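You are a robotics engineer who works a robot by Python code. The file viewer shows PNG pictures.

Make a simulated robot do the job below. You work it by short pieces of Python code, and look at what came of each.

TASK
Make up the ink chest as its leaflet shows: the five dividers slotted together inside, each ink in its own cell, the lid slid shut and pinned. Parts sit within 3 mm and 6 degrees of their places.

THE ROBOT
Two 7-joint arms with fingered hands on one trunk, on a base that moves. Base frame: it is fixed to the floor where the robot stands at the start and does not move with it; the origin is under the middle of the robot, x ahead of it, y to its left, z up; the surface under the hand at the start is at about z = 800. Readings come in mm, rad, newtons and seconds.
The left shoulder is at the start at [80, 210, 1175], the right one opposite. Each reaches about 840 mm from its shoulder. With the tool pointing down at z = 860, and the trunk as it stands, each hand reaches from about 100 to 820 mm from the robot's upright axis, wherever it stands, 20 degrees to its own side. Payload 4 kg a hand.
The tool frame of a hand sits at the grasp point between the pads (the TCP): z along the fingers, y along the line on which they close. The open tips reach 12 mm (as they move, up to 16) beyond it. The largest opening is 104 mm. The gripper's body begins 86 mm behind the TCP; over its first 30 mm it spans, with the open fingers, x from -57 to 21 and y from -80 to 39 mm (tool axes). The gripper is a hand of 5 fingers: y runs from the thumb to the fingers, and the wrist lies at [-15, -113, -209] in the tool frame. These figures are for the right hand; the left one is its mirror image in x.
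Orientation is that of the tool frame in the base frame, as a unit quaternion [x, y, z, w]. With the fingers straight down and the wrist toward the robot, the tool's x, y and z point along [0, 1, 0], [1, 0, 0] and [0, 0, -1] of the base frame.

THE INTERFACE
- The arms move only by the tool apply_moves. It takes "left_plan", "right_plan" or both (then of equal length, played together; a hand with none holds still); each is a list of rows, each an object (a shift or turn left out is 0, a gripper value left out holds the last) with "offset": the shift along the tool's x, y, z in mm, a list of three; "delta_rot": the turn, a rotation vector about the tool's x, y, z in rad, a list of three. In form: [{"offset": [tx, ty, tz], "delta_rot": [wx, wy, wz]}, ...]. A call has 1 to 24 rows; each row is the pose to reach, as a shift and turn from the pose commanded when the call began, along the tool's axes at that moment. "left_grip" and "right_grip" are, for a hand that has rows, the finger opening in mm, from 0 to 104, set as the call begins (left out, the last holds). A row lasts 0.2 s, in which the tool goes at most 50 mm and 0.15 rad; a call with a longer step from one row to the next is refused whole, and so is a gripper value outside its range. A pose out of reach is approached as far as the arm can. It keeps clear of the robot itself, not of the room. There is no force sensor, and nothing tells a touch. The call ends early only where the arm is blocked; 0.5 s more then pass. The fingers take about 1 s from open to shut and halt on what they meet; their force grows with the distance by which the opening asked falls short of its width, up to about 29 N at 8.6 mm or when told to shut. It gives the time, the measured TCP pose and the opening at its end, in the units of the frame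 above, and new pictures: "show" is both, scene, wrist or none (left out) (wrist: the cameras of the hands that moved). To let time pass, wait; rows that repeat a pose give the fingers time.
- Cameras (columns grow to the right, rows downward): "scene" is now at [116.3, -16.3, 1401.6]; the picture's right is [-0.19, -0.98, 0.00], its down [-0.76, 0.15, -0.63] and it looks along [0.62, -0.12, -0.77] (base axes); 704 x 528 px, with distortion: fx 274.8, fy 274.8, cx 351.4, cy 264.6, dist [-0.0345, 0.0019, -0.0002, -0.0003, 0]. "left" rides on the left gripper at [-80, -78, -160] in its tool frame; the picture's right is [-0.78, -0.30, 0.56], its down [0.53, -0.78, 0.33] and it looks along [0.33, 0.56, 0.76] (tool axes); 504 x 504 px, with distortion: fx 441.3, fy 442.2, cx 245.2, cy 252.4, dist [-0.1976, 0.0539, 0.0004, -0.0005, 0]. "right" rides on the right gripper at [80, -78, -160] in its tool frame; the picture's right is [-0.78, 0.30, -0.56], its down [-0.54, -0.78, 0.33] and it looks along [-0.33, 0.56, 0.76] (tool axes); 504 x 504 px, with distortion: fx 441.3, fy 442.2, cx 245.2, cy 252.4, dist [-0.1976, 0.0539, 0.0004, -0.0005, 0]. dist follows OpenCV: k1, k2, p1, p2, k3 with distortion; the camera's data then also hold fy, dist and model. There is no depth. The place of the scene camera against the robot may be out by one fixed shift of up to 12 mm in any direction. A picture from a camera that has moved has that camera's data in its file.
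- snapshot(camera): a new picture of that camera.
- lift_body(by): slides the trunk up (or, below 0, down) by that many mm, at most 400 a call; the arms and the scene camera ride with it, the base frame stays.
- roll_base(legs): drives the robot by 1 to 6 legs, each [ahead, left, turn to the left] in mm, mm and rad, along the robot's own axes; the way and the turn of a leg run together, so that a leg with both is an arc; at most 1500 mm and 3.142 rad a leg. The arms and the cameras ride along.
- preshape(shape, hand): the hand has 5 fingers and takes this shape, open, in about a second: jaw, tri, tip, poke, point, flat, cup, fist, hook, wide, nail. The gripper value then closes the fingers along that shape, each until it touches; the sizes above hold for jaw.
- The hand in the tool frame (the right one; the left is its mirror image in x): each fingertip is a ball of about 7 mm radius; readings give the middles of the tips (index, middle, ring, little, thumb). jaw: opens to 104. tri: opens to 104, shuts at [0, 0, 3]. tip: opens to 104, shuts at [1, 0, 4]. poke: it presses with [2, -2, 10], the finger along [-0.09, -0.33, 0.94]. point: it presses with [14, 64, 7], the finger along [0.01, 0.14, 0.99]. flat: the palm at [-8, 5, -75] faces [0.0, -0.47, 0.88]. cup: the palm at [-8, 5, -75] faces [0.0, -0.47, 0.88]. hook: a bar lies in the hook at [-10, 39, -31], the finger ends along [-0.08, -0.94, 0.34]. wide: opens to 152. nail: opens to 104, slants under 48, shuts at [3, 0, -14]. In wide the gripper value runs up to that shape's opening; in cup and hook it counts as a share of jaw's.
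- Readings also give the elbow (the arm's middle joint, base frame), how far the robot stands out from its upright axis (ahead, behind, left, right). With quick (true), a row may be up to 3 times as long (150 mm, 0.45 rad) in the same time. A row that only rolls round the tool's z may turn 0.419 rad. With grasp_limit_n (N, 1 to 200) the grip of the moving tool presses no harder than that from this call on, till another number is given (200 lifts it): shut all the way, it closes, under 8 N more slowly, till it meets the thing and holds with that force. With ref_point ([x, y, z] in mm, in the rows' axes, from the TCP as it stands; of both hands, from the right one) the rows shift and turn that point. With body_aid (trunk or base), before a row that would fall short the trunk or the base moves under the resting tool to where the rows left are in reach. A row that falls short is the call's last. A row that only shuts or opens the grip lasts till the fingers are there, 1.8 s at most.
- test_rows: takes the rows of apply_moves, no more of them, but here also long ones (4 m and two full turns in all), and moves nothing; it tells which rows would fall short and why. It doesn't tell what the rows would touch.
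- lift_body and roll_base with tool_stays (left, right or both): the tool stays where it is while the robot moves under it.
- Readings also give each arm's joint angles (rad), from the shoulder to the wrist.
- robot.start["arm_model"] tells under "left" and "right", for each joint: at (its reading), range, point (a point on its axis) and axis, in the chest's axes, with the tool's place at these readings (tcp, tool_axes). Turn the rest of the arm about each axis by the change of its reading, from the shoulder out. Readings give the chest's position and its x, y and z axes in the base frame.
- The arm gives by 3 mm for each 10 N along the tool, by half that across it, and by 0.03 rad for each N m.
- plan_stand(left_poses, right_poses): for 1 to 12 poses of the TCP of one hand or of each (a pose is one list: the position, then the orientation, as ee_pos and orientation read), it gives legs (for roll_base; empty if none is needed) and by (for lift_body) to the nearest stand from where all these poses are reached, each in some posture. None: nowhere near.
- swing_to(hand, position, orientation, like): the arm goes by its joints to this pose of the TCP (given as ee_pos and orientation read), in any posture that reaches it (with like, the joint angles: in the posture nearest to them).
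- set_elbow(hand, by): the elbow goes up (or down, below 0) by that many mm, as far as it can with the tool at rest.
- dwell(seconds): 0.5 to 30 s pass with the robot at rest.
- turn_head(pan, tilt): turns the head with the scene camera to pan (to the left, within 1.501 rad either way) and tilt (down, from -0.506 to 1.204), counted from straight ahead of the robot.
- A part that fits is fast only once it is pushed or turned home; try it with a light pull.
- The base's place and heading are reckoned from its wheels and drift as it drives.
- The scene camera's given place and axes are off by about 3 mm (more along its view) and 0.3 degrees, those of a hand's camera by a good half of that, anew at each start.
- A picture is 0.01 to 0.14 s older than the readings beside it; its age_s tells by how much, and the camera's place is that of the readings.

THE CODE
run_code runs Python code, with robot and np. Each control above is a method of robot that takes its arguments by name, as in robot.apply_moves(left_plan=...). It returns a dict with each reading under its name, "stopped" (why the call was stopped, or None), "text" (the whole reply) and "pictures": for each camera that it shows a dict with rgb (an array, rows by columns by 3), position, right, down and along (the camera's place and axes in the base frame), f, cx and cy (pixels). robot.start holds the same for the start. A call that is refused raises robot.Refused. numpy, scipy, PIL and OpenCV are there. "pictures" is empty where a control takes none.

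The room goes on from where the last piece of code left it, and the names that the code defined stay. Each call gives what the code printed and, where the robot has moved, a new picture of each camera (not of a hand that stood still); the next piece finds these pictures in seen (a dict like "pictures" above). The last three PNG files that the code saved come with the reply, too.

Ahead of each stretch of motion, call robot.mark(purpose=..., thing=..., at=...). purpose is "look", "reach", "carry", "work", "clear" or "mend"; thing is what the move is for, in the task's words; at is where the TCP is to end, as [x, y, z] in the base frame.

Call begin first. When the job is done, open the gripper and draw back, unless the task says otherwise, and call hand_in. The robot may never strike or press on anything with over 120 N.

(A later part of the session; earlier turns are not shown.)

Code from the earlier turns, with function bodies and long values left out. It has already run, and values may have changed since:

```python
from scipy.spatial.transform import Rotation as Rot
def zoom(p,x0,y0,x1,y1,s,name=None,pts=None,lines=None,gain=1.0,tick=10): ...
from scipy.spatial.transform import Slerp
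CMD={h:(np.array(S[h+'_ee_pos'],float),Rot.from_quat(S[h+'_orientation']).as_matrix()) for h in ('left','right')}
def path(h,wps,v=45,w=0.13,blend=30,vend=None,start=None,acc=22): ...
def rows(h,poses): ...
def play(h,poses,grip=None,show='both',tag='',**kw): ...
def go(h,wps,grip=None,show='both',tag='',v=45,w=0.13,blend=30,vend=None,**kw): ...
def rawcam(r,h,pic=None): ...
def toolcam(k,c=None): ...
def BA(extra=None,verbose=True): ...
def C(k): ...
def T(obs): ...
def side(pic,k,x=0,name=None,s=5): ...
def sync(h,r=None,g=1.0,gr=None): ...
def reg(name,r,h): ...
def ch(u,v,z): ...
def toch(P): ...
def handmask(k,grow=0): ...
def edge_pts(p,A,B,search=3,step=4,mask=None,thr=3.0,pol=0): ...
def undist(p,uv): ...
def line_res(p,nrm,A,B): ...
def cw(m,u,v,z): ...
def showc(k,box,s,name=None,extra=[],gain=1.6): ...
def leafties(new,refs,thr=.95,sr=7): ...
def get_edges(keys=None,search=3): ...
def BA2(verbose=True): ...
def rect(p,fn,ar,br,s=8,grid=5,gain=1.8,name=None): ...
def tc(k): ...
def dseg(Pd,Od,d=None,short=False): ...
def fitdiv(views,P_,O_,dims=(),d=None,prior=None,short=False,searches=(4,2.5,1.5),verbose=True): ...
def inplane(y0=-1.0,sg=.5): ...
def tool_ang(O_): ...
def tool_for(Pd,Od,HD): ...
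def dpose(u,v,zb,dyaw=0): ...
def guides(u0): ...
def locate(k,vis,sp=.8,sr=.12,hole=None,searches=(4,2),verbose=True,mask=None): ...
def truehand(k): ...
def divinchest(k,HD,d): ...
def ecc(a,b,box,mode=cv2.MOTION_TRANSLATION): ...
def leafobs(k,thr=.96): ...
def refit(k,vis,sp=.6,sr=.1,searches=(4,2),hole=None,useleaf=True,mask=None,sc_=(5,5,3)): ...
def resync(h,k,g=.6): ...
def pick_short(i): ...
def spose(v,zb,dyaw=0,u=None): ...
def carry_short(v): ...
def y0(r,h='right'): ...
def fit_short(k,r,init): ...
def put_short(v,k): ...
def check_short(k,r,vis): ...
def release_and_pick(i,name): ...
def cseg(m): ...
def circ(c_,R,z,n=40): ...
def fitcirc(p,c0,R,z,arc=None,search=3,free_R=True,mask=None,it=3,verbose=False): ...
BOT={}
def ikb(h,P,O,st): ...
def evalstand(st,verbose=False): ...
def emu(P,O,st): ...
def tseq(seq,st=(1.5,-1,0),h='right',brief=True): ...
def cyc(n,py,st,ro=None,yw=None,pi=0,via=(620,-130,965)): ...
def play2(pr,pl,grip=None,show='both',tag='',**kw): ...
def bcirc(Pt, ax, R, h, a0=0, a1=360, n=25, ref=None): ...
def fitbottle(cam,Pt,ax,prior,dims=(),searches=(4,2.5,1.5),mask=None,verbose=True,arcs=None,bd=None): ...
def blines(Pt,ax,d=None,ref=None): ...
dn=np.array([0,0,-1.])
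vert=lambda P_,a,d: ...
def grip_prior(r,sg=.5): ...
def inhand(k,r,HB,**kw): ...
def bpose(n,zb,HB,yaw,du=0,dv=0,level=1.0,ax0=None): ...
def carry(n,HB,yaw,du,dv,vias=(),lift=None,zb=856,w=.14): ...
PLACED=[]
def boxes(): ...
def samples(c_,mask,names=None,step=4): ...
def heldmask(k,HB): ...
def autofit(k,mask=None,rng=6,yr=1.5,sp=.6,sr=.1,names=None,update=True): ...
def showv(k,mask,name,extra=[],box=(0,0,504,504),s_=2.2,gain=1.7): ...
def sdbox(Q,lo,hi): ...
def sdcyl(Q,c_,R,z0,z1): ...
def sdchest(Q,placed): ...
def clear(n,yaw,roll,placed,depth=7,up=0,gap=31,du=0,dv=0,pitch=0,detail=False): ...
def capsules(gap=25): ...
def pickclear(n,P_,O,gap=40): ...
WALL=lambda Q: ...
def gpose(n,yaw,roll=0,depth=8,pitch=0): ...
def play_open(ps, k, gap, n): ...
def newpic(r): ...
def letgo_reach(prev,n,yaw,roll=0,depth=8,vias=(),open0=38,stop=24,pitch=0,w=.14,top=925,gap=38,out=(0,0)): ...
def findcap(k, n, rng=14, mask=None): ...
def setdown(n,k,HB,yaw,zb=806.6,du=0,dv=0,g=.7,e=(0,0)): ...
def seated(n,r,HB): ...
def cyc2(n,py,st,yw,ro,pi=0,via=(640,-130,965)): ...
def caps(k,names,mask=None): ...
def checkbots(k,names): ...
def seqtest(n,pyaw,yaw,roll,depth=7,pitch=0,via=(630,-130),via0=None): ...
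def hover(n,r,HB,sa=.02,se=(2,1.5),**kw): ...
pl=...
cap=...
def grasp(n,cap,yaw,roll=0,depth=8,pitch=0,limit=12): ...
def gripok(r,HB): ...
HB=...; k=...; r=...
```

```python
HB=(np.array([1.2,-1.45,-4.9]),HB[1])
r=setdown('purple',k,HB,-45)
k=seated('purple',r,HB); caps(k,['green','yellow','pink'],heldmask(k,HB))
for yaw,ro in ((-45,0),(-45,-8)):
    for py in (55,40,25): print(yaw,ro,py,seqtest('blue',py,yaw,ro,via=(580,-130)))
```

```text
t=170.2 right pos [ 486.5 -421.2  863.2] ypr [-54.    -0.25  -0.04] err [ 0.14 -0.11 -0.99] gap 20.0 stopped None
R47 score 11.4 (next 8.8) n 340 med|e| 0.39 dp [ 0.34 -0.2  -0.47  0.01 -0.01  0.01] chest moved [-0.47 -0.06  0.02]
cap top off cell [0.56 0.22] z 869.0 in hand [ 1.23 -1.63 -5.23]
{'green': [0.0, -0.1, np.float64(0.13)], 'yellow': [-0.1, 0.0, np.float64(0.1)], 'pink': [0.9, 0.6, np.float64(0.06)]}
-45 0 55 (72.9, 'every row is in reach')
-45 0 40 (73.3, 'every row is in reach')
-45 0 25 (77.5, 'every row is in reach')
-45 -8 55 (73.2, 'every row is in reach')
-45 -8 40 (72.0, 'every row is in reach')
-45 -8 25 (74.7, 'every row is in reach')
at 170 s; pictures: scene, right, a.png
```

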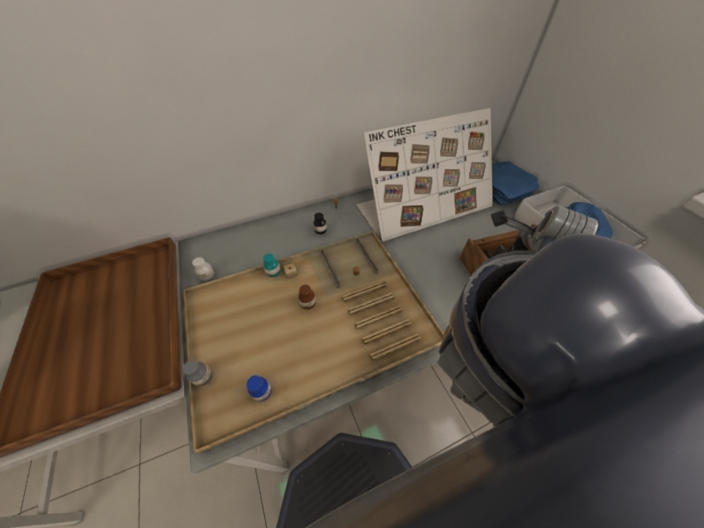

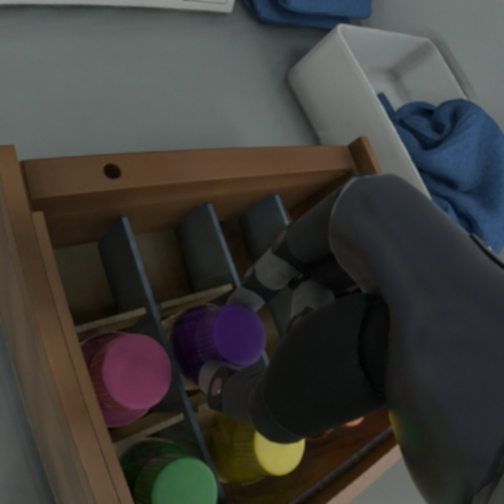

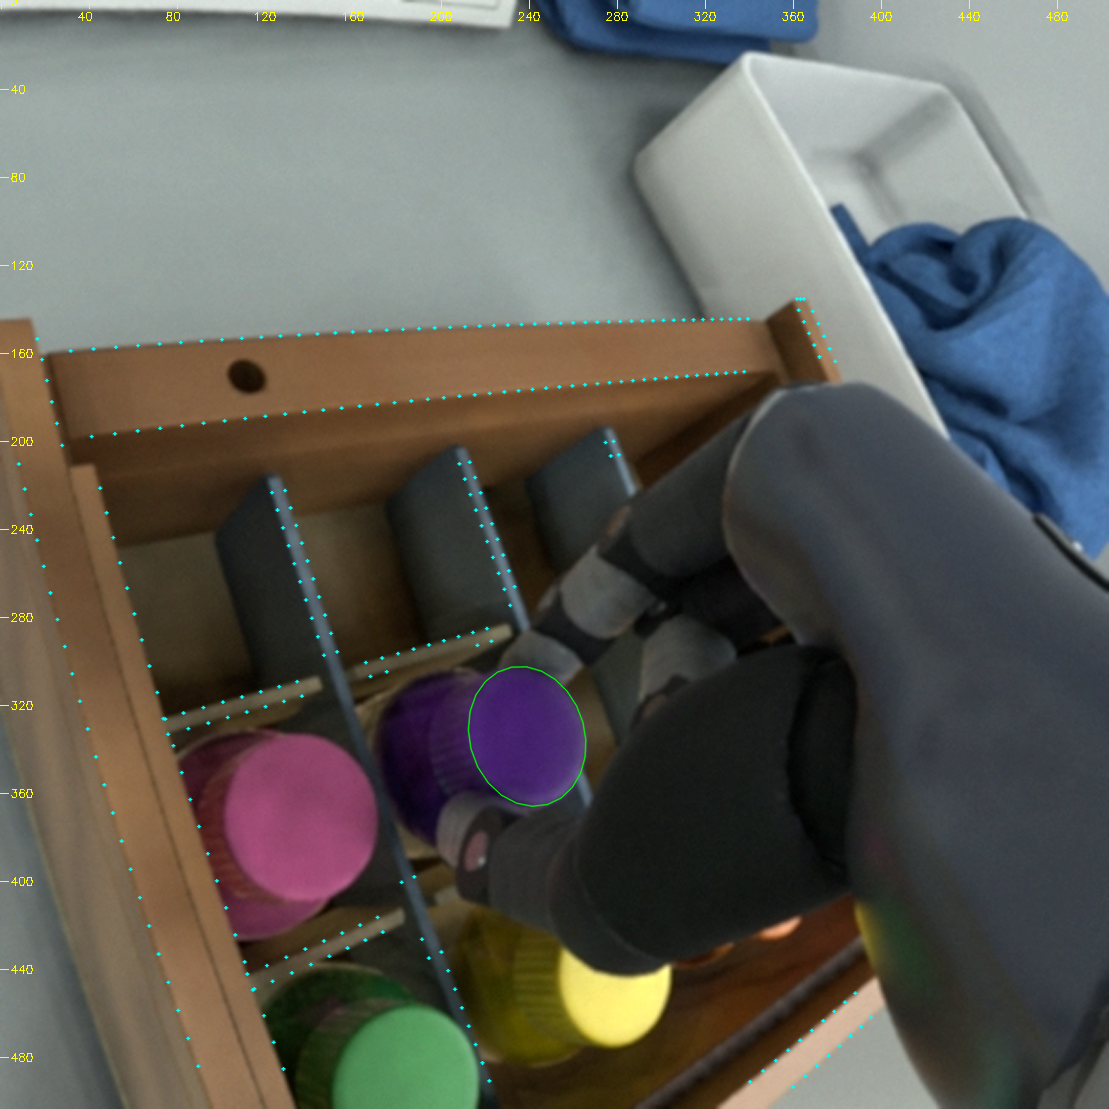

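```python
r=letgo_reach('purple','blue',45,0,7.5,vias=[(570,-130)],open0=38)
if r:
    k=newpic(r); cap=findcap(k,'blue')
```

```text
clearance at pick 72.6
t=171.7 right pos [ 486.3 -421.1  863.5] ypr [-54.    -0.25  -0.04] err [-0.06 -0.01 -0.69] gap 40.6 stopped None
t=176.3 right pos [466.6 235.9 887.9] ypr [45.23  0.09 -0.21] err [-2.84  0.96  1.1 ] gap 41.0 stopped None
blue cap at [469.01 234.55] moved [-0.29 -0.25] score 2.82 res 0.10
at 176 s; pictures: scene, right, b.png
```

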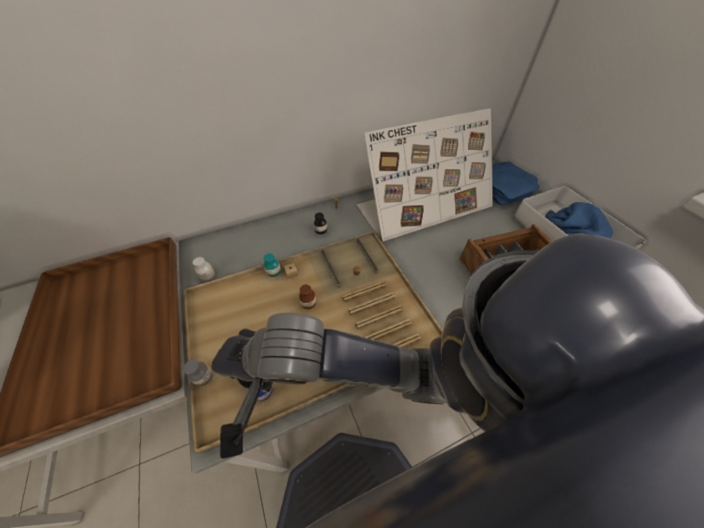

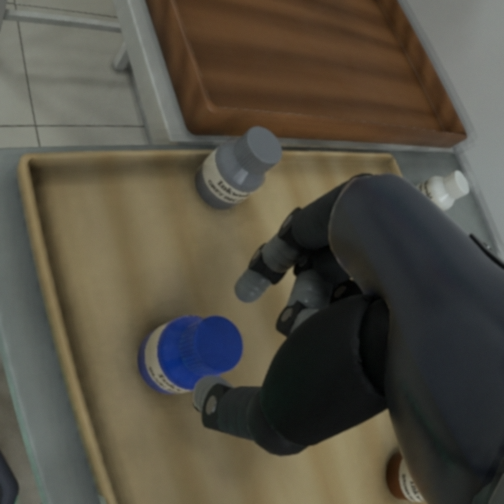

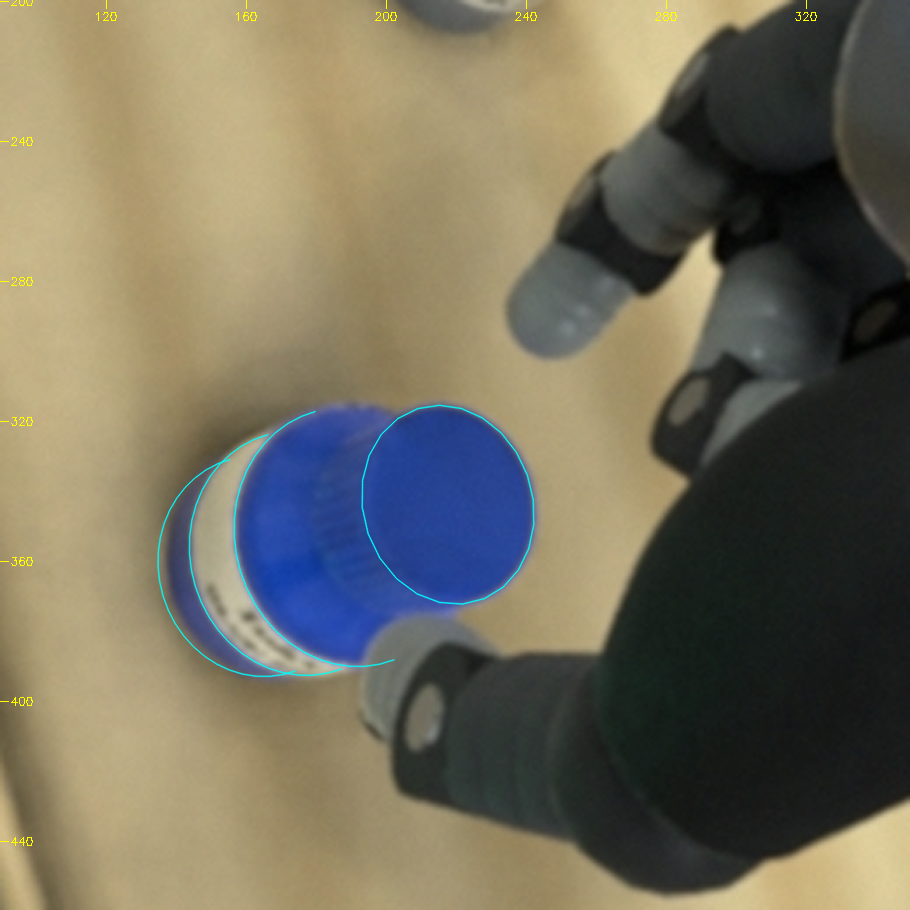

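```python
r,k,HB=grasp('blue',cap,45,0,7.5)
if gripok(r,HB):
    r=carry('blue',HB,-45,0,0,vias=[(570,-130)])
    if r: k,HB=hover('blue',r,HB)
```

```text
t=177.9 right pos [470.4 233.  864.9] ypr [45.23  0.04 -0.11] err [ 1.25 -1.69  2.1 ] gap 41.0 stopped None
t=179.2 right pos [470.5 233.  864.8] ypr [45.23 -0.02 -0.26] err [ 1.35 -1.69  2.  ] gap 27.2 stopped None
[[0.2, 19.1, 2.8], [-8.3, -3.6, -48.5], [-25.0, -7.1, -56.6], [-36.2, -8.5, -62.6], [0.0, -17.4, 1.9]]
None -0.02/0.23(25) h1 0.01/0.05(9) h2 -0.00/0.16(10) sd [0.22 0.2  0.42 0.25 0.25]
expected [ 2.14  0.05 -2.51] [ 0. -0.  1.] fit [ 0.97  0.71 -2.28] [-0.   -0.01  1.  ]
tips apart 36.5 depth 4.6 off [-0.86  0.17 -0.  ]
NOT MOVED: right hand would fall short: row 3, 4, 5 (row 3: the arm would meet the robot's body; short by 205.0 mm and 0.489 rad; another posture of the arm reaches the last pose; with body_aid the robot looks for a place from which the rows are in reach)
at 179 s; pictures: scene, right, c.png
```

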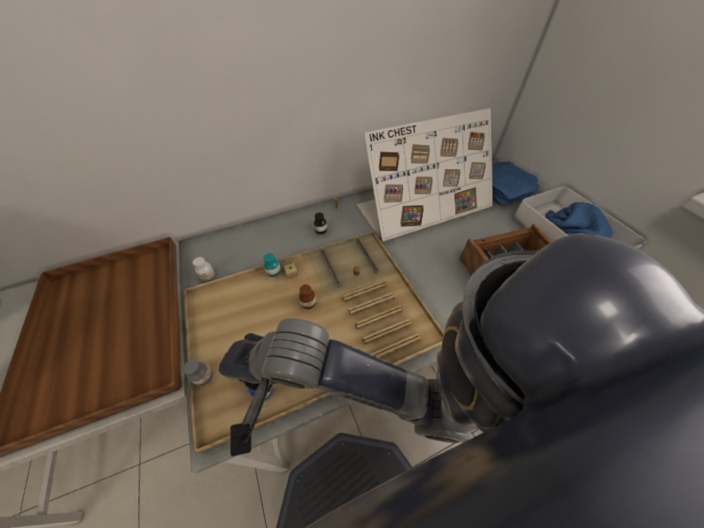

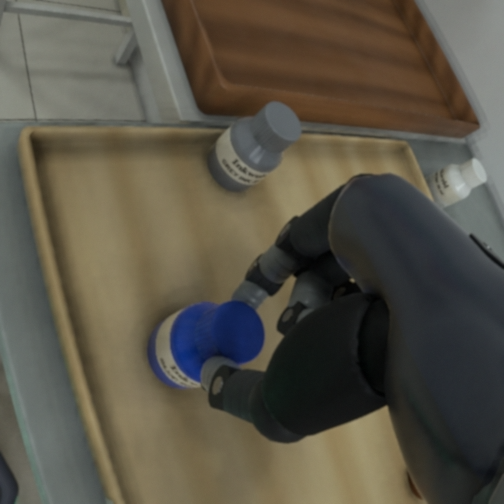

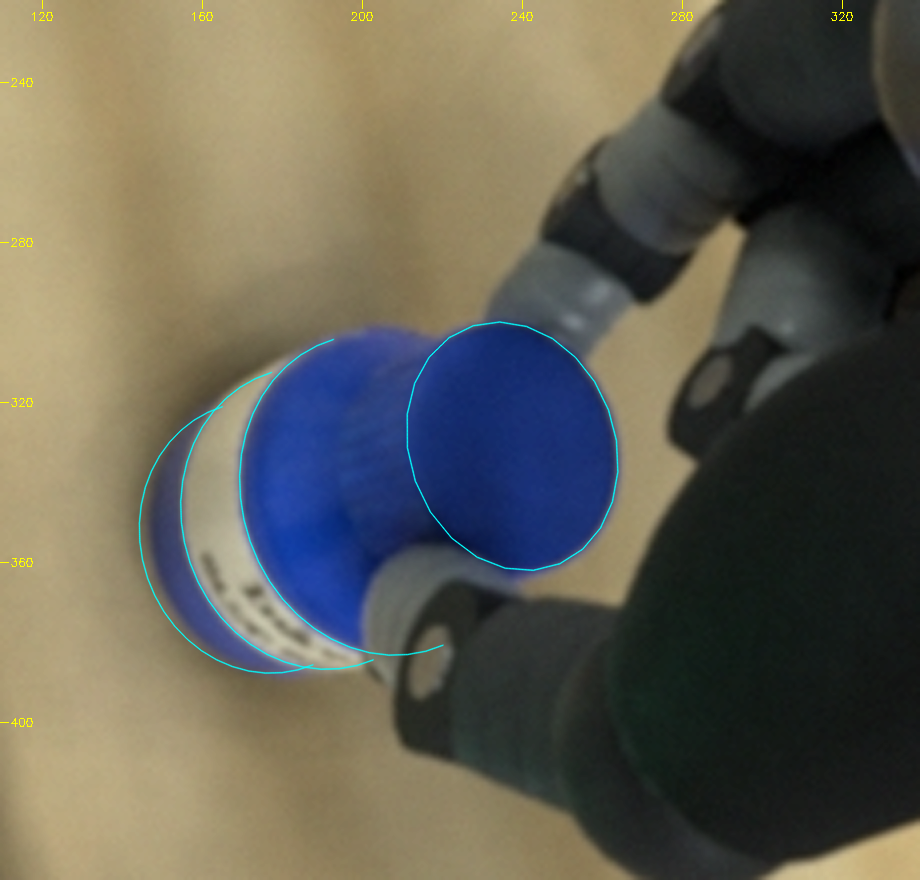

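```python
def carrytest(n,HB,yaw,du,dv,vias=(),lift=None,zb=856):
    p0,O0=CMD['right']; pB,OB=bpose(n,zb,HB,yaw,du,dv); zc=pB[2]+(900-zb)
    wps=[p0+[0,0,22],(p0+[0,0,0] if lift is None else p0+np.r_[lift,0])*[1,1,0]+[0,0,zc-4]]+[np.r_[v_,zc+6] for v_ in vias]+[np.r_[pB[:2],zc+12]]
    Ls=np.cumsum([0]+[np.linalg.norm((b_-a_)[:2]) for a_,b_ in zip(wps[1:-1],wps[2:])]); sl=Slerp([0,1],Rot.from_matrix([O0,OB]))
    W_=[(wps[0],O0,22),(wps[1],O0)]+[(q,sl(min(1,l/Ls[-1])).as_matrix()) for q,l in zip(wps[2:],Ls[1:])]+[(pB,OB,18)]
    bl=[10,22]+[70]*len(vias)+[18]
    ps=path('right',W_,w=.14,blend=bl); idx=np.unique(np.linspace(0,len(ps)-1,24).round().astype(int))
    return robot.test_rows(right_plan=rows('right',[ps[i][:2] for i in idx]))['text'].split('\n')[0][:160]
for vs,lf in (([(600,-130)],None),([(630,-130)],None),([(560,90),(590,-170)],None),([(590,90),(610,-170)],(10,0)),([(620,40)],(10,0))):
    print(vs,carrytest('blue',HB,-45,0,0,vs,lf))
```

```text
[(600, -130)] every row is in reach
[(630, -130)] every row is in reach
[(560, 90), (590, -170)] every row is in reach
[(590, 90), (610, -170)] every row is in reach
[(620, 40)] every row is in reach
at 179 s; pictures: scene
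```

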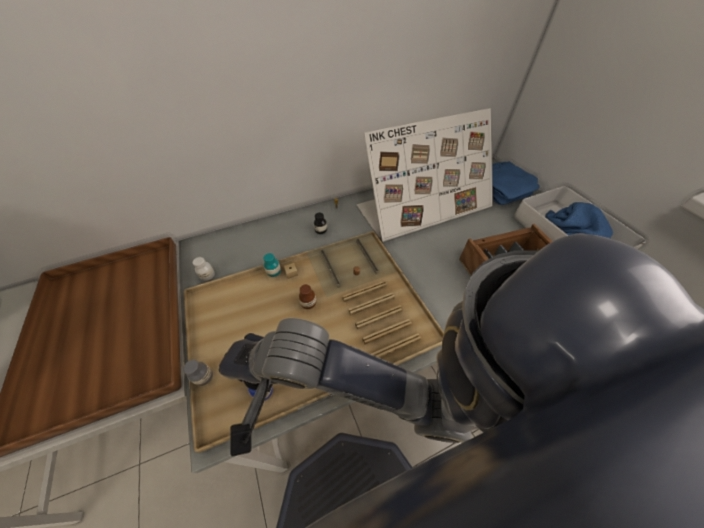

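```python
r=carry('blue',HB,-45,0,0,vias=[(580,80),(595,-170)],lift=(8,-3))
if r: k,HB=hover('blue',r,HB)
```

```text
t=184.9 right pos [ 479.  -467.9  916.5] ypr [-54.     0.32   0.26] err [ 1.57 -1.17  0.29] gap 24.9 stopped None
None 0.08/0.23(25) h1 0.08/0.08(8) h2 -0.03/0.05(10) sd [0.25 0.23 0.48 0.27 0.27]
in hand [ 0.61  0.92 -3.19] [-0.01 -0.02  1.  ] turned 0.7
R50 score 11.6 (next 9.8) n 292 med|e| 0.32 dp [-0.38  0.24  0.52  0.1   0.04  0.05] chest moved [ 0.64 -0.89  0.19]
bottom off cell [ 0.37 -0.63] z 856.6 top off [ 1.04 -0.73]
at 185 s; pictures: scene, right, a.png, b.png
```

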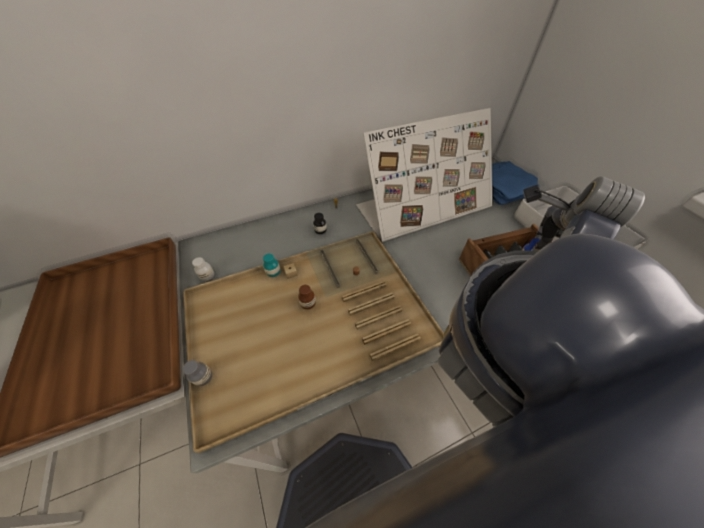

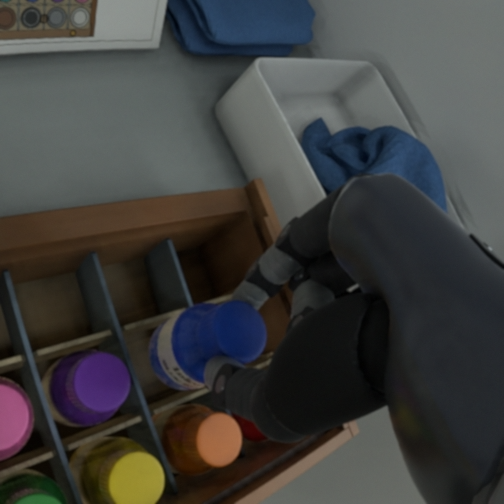

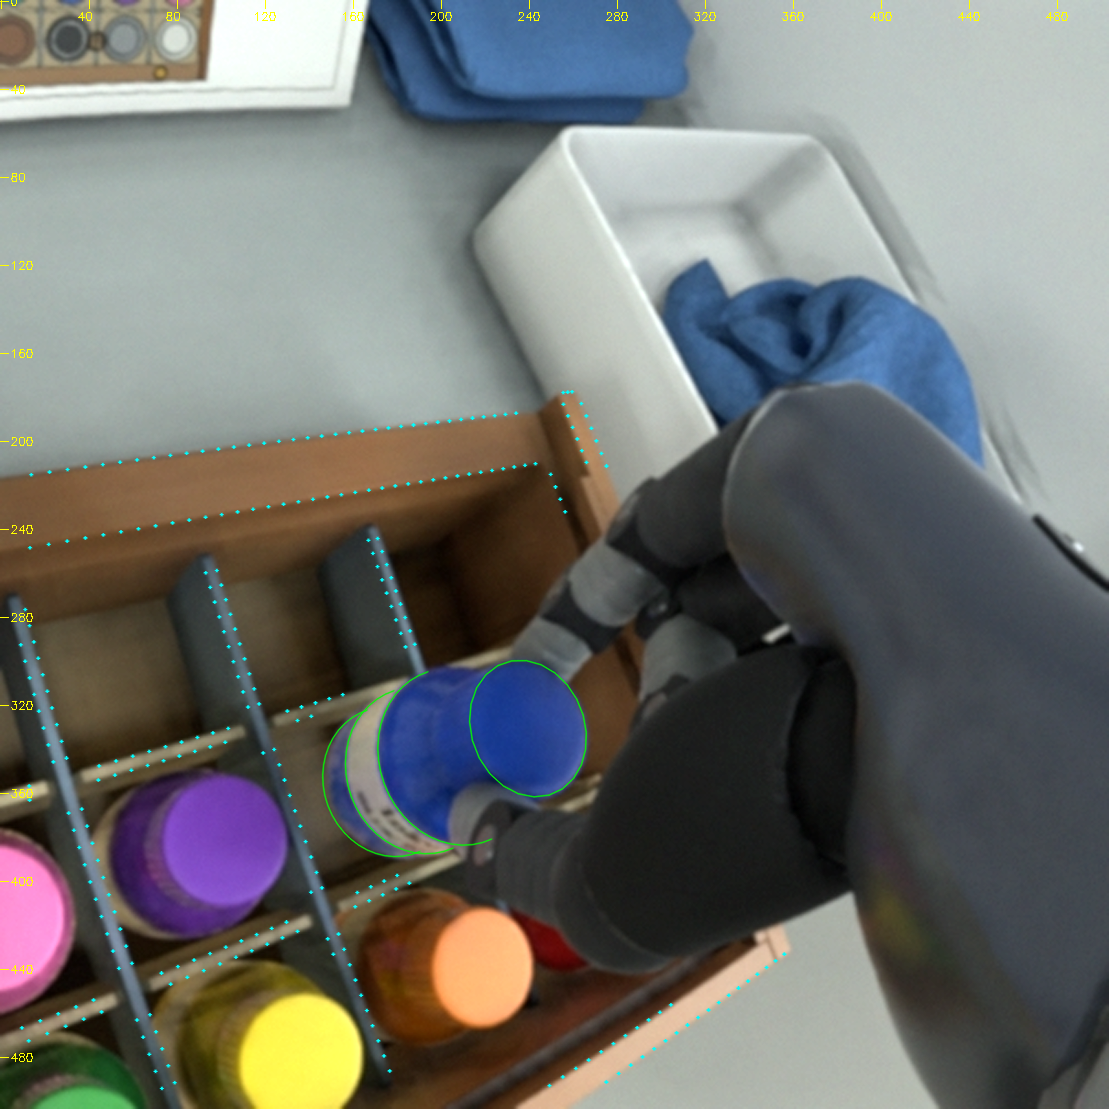

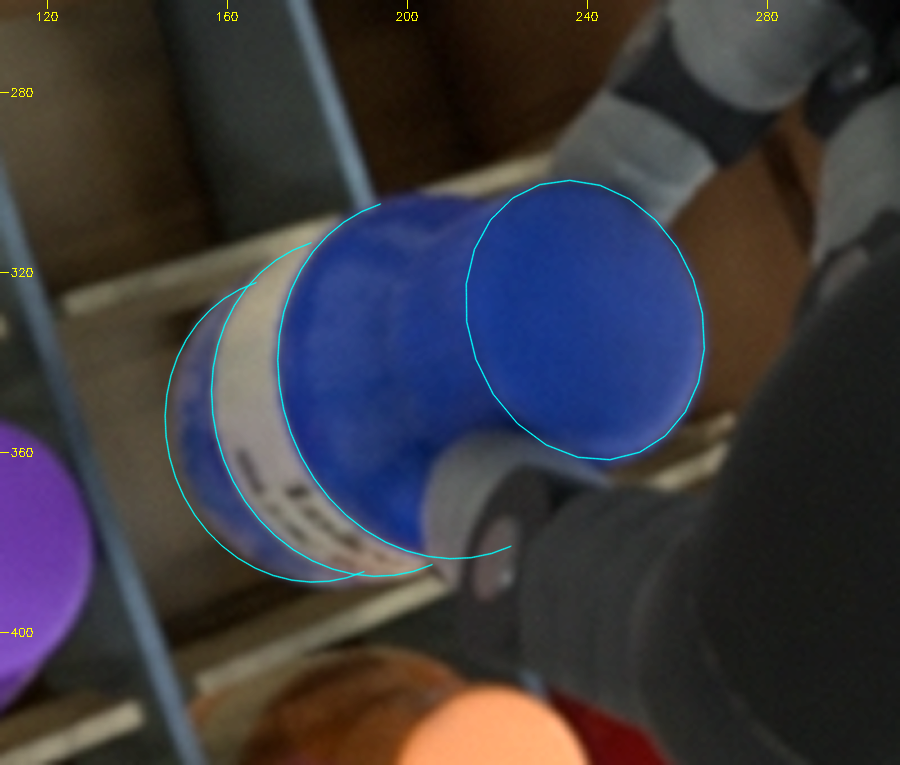

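```python
r=setdown('blue',k,HB,-45)
k=seated('blue',r,HB); caps(k,['purple','yellow','orange'],heldmask(k,HB))
pl=PLACED+['blue']
for yaw in (-32,-28,-25,-22): print(yaw,[(ro,float(round(clear('teal',yaw,ro,pl,depth=6,gap=34),1))) for ro in (-26,-20,-16,-12)])
for py in (20,0,-15): print(py,seqtest('teal',py,-27,-20,via=(630,-150)))
```

```text
t=186.4 right pos [ 477.3 -467.4  866.7] ypr [-53.53   0.76   0.47] err [-1.05 -0.15  0.81] gap 24.6 stopped None
R51 score 12.0 (next 10.0) n 340 med|e| 0.37 dp [-0.55  0.34  0.75  0.12  0.09  0.05] chest moved [-0.51  0.55 -0.13]
cap top off cell [-0.01 -1.07] z 869.2 in hand [ 0.66  0.95 -3.27]
{'purple': [0.4, -0.3, np.float64(0.09)], 'yellow': [-0.4, 0.5, np.float64(0.14)], 'orange': [0.2, 0.2, np.float64(0.08)]}
-32 [(-26, 1.6), (-20, 0.7), (-16, 0.2), (-12, -0.4)]
-28 [(-26, 3.7), (-20, 2.8), (-16, 2.2), (-12, 1.5)]
-25 [(-26, 4.6), (-20, 4.0), (-16, 3.5), (-12, 3.0)]
-22 [(-26, 3.3), (-20, 2.7), (-16, 2.3), (-12, 1.8)]
20 (82.8, 'every row is in reach')
0 (88.1, 'every row is in reach')
-15 (94.7, 'every row is in reach')
at 186 s; pictures: scene, right, a.png
```

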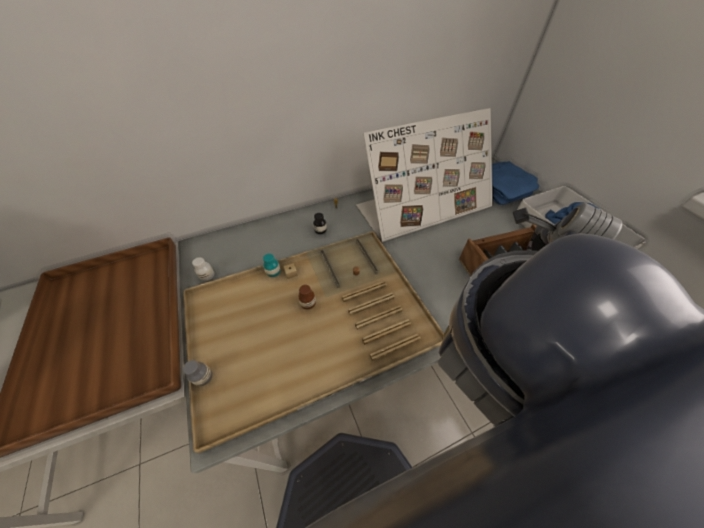

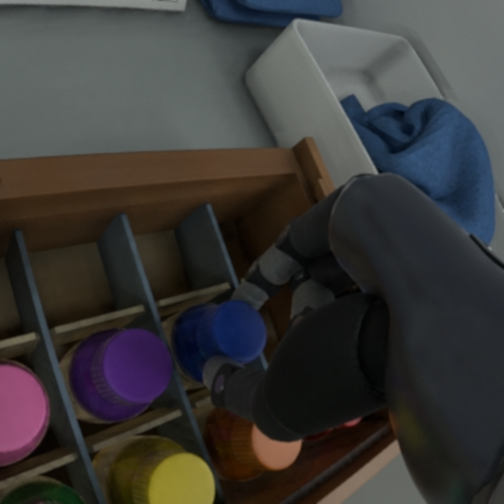

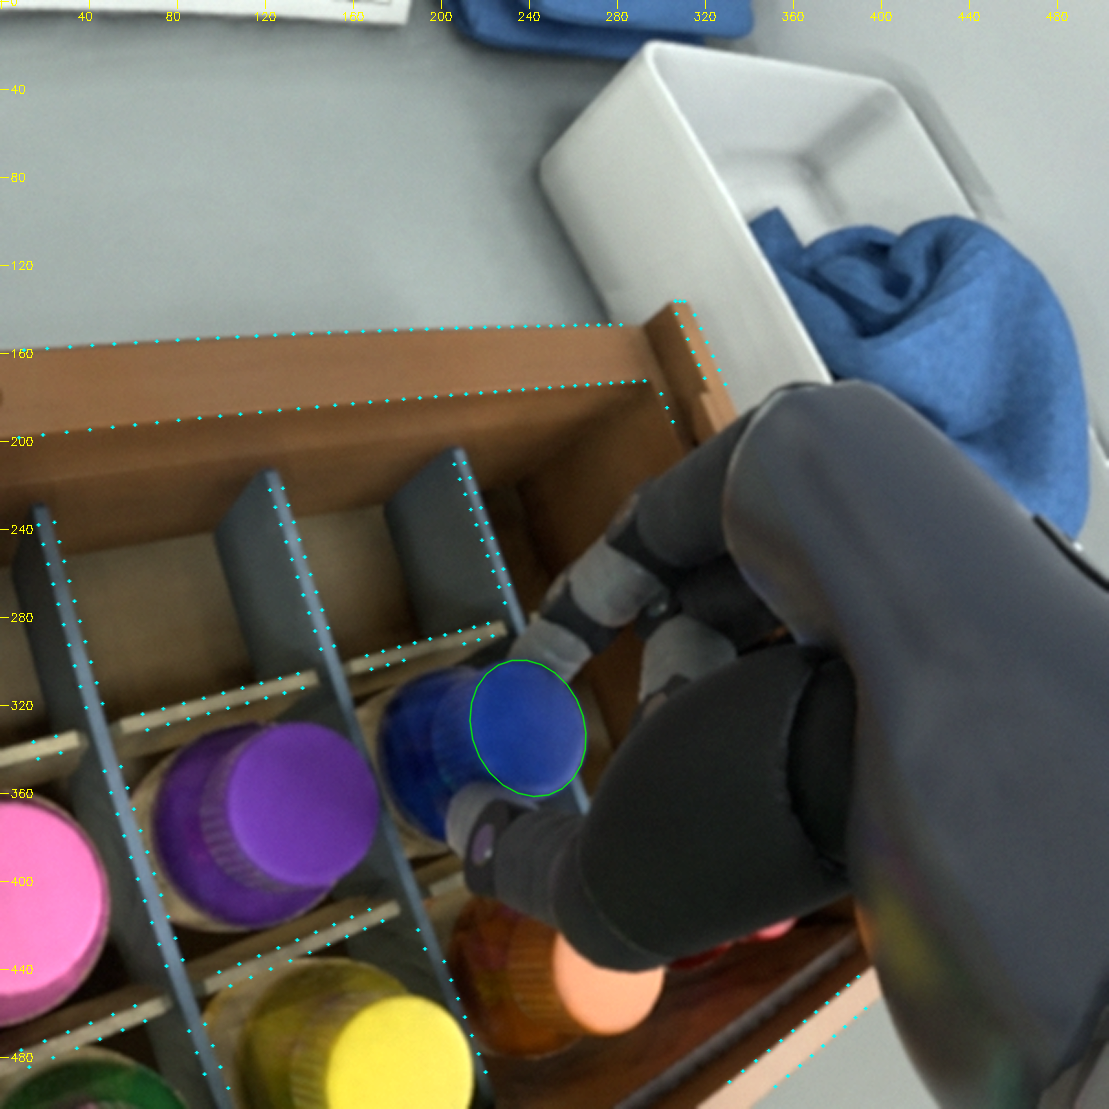

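```python
r=letgo_reach('blue','teal',5,-20,7,vias=[],open0=38)
if r is None: r=letgo_reach('blue','teal',5,-20,7,vias=[(640,-170)],open0=38)
if r:
    k=newpic(r); cap=findcap(k,'teal')
```

```text
clearance at pick 86.4
t=187.9 right pos [ 477.3 -466.9  866.2] ypr [-53.75   0.76   0.48] err [-1.05  0.35  0.31] gap 39.6 stopped None
t=193.1 right pos [757.7 133.6 888.4] ypr [  5.2    0.08 -19.74] err [-0.79  0.07  1.28] gap 39.8 stopped None
teal cap at [759.38 134.37] moved [1.   1.88] score 3.00 res 0.12
at 193 s; pictures: scene, right, b.png
```

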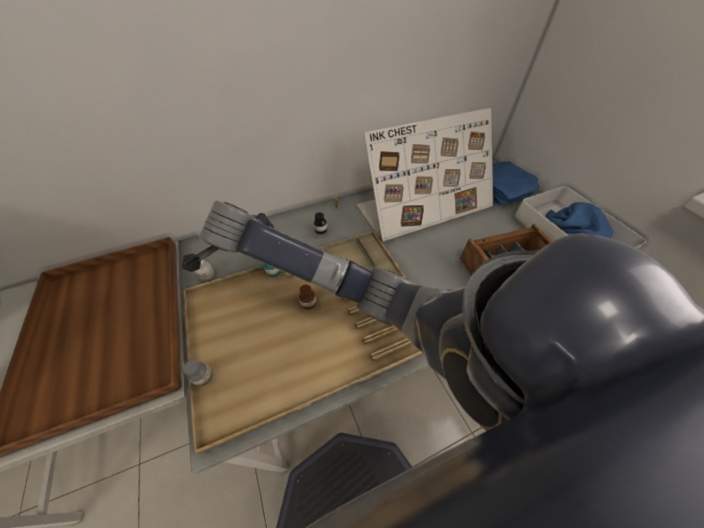

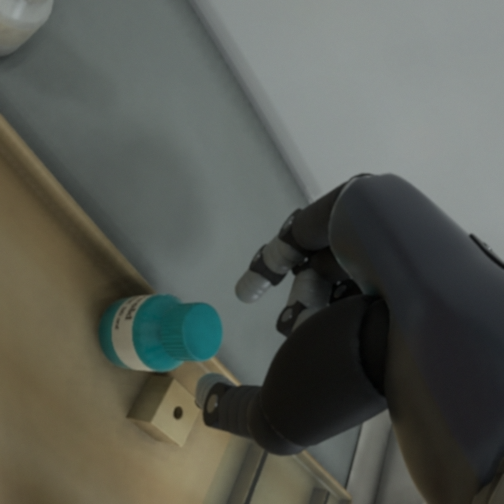

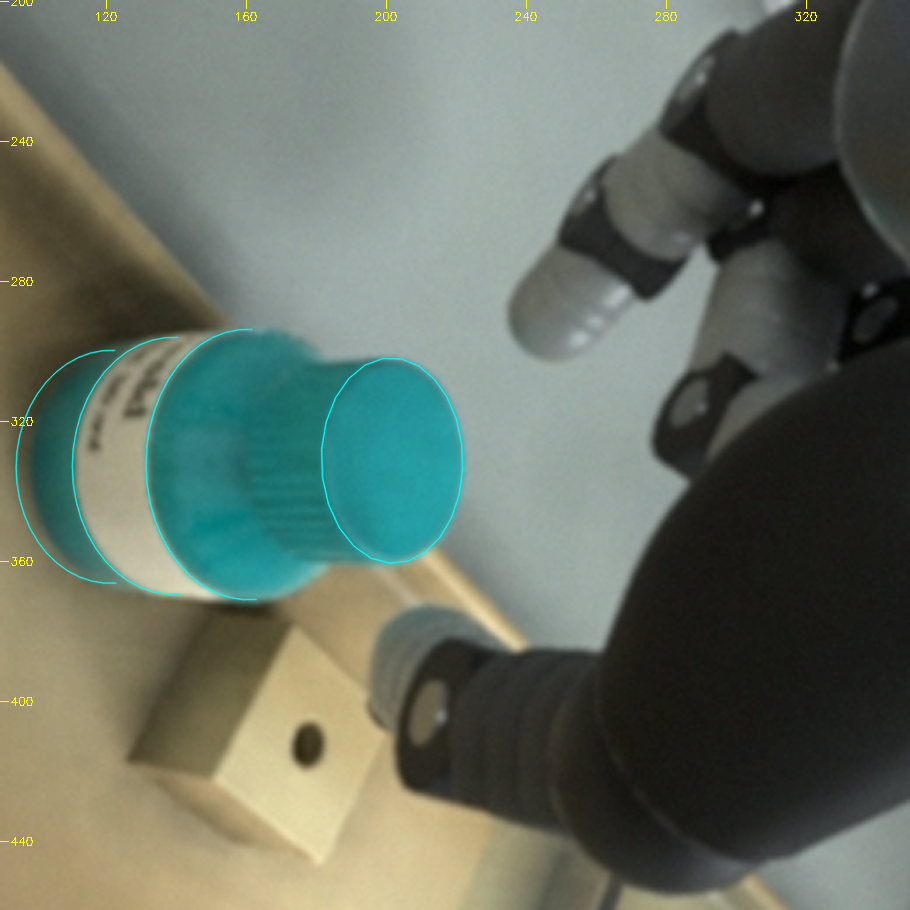

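```python
r,k,HB=grasp('teal',cap,5,-20,7)
print({a:np.round(b,2) for a,b in r.items() if 'elbow' in a or a=='right_joints'})
if gripok(r,HB):
    t=carrytest('teal',HB,-25,0,4); print(t)
    r=carry('teal',HB,-25,0,4,vias=[] if 'every' in t else [(640,-170)],lift=(-4,-8))
    if r: k,HB=hover('teal',r,HB)
```

```text
t=194.2 right pos [757.5 135.2 863.7] ypr [  5.2    0.08 -19.74] err [-1.99 -0.21  0.58] gap 39.8 stopped None
t=195.5 right pos [757.5 135.4 863.4] ypr [  5.17  -0.08 -19.74] err [-1.99 -0.01  0.28] gap 26.7 stopped None
[[0.7, 16.5, 3.5], [-8.8, -3.0, -49.1], [-24.7, -6.4, -57.0], [-35.9, -8.2, -63.0], [0.9, -20.4, 2.2]]
None -0.06/0.20(25) h1 0.11/0.07(10) h2 -0.14/0.14(10) sd [0.17 0.19 0.34 0.26 0.26]
expected [-2.44  1.77 -3.27] [0.34 0.   0.94] fit [-3.05 -1.44 -2.9 ] [0.33 0.02 0.94]
{'left_elbow': array([ 134.7,  681. , 1177.8]), 'right_elbow': array([472.5, -42. , 950.1])}
tips apart 36.9 depth 6.7 off [ 1.62 -0.68 -0.56]
every row is in reach
t=201.0 right pos [ 473.7 -508.7  915.3] ypr [-33.74  -1.17 -19.75] err [-0.51  1.    0.59] gap 24.7 stopped None
None -0.32/0.23(23) h1 0.28/0.10(10) h2 -0.12/0.08(10) sd [0.2  0.21 0.36 0.31 0.32]
in hand [-4.09 -1.2  -2.42] [0.36 0.04 0.93] turned 1.9
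R54 score 12.3 (next 10.7) n 258 med|e| 0.37 dp [-0.17  0.02  0.13 -0.02  0.1  -0.04] chest moved [-1.28 -0.89 -0.18]
bottom off cell [2.13 5.45] z 856.6 top off [0.37 4.67]
at 201 s; pictures: scene, right, c.png, a.png, b.png
```

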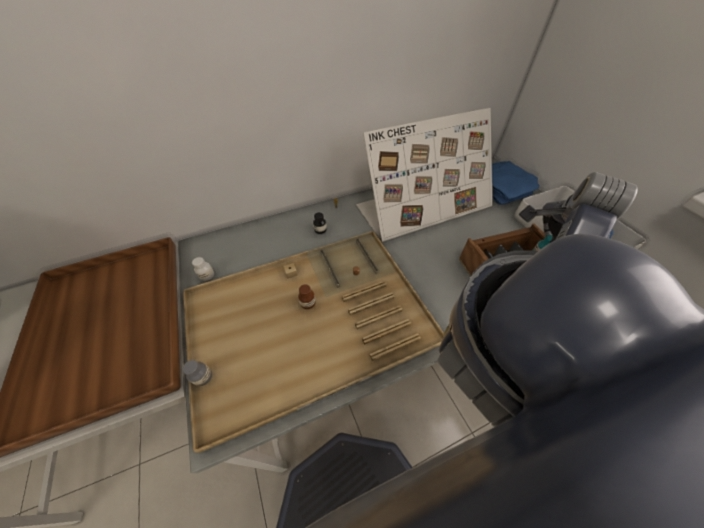

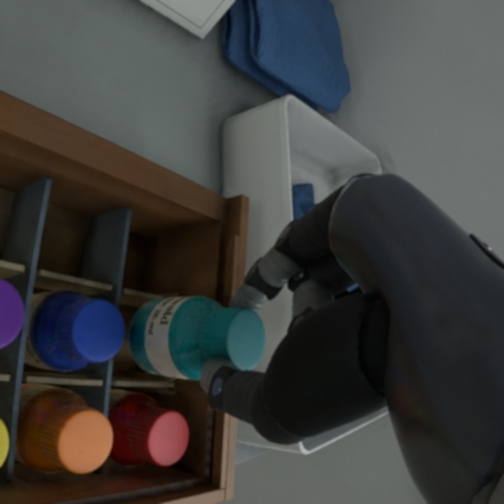

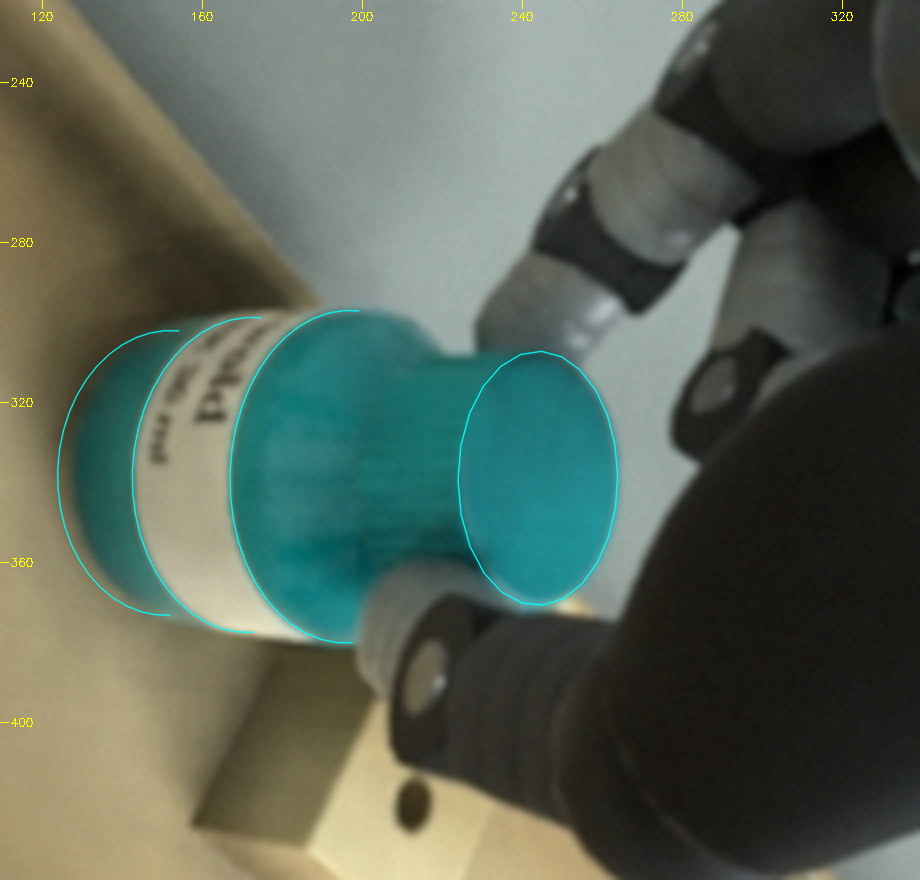

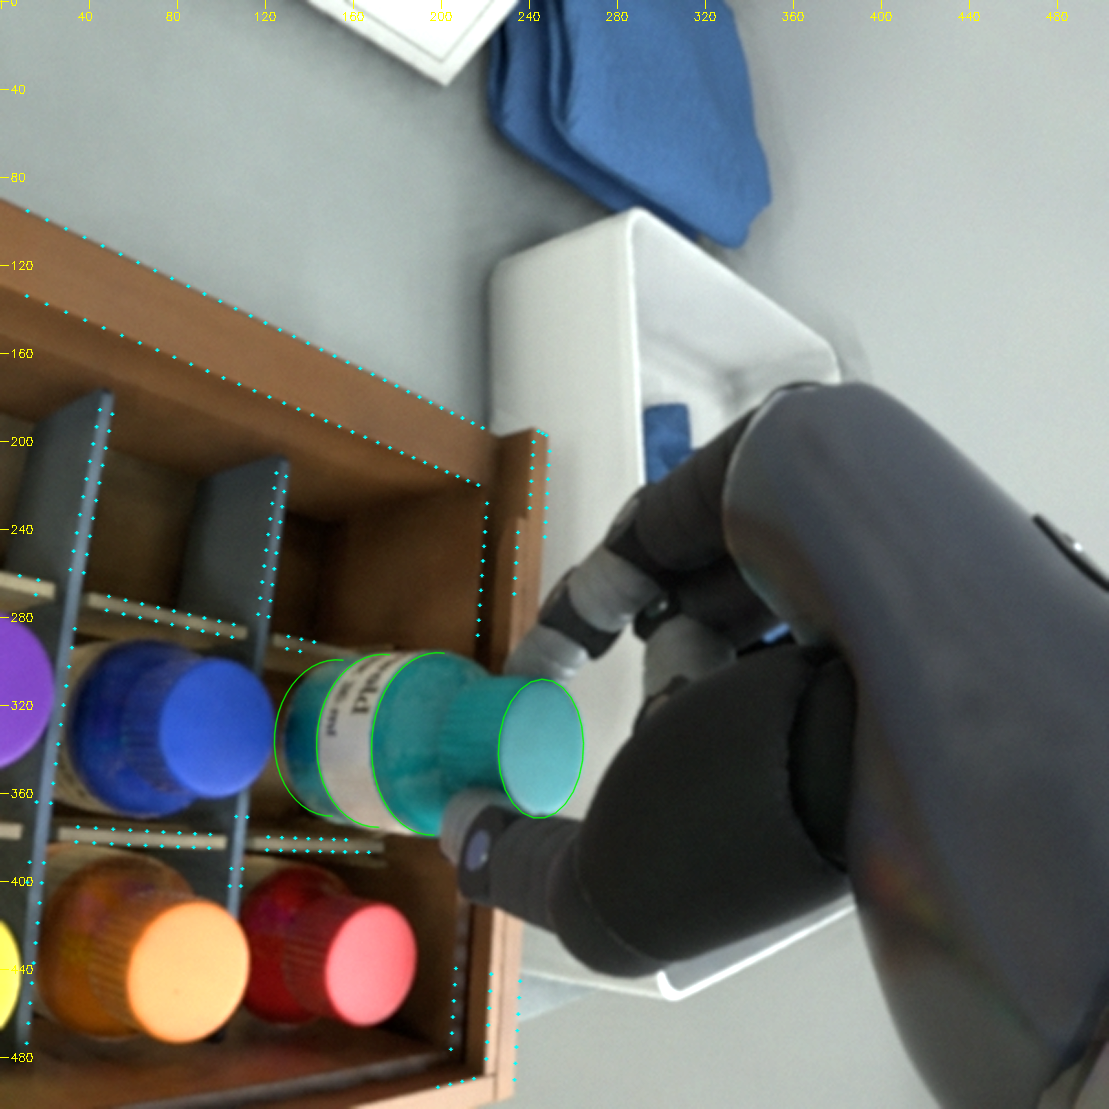

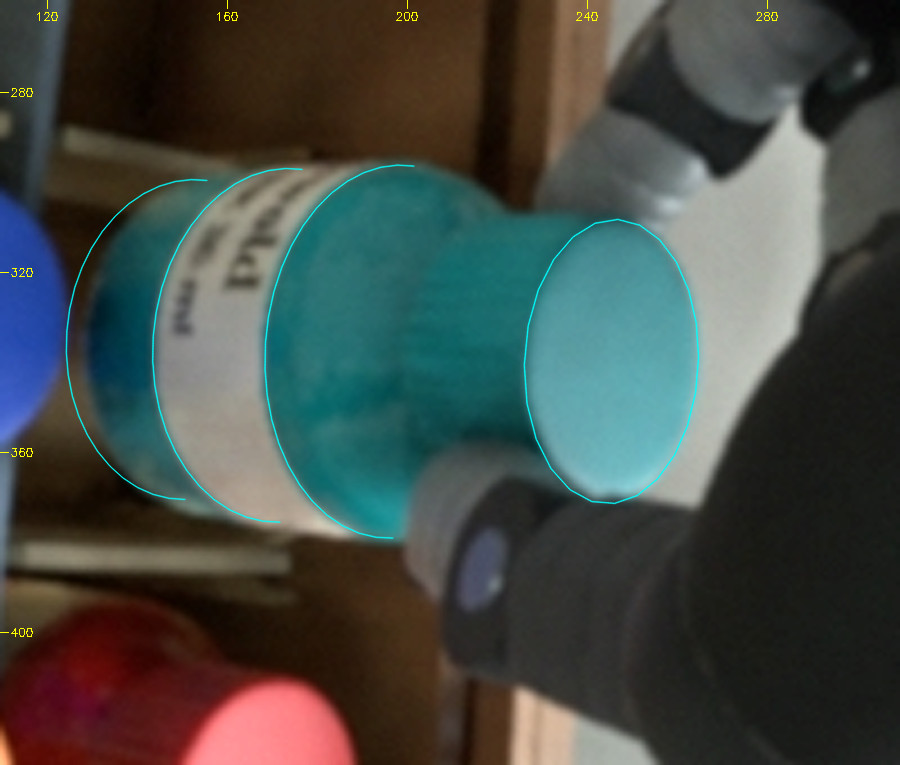

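```python
a_=np.array([.342,.028,.94]); HB=(np.array([-3.6,-1.3,-2.7]),a_/np.linalg.norm(a_))
r=setdown('teal',k,HB,-25,e=(0,0.3))
k=seated('teal',r,HB); caps(k,['blue','red','orange'],heldmask(k,HB))
```

```text
t=202.6 right pos [ 472.6 -514.1  864.9] ypr [-33.63  -1.45 -19.75] err [ 0.33 -0.11 -0.4 ] gap 24.7 stopped None
R55 score 12.8 (next 11.3) n 261 med|e| 0.23 dp [ 0.06 -0.01 -0.05 -0.11  0.05 -0.15] chest moved [ 0.42 -0.14  0.12]
cap top off cell [-0.25 -0.63] z 869.8 in hand [-4.12 -0.83 -3.42]
{'blue': [0.2, 0.8, np.float64(0.03)], 'red': [-1.3, -0.1, np.float64(0.09)], 'orange': [-0.4, -0.1, np.float64(0.17)]}
at 203 s; pictures: scene, right, a.png
```

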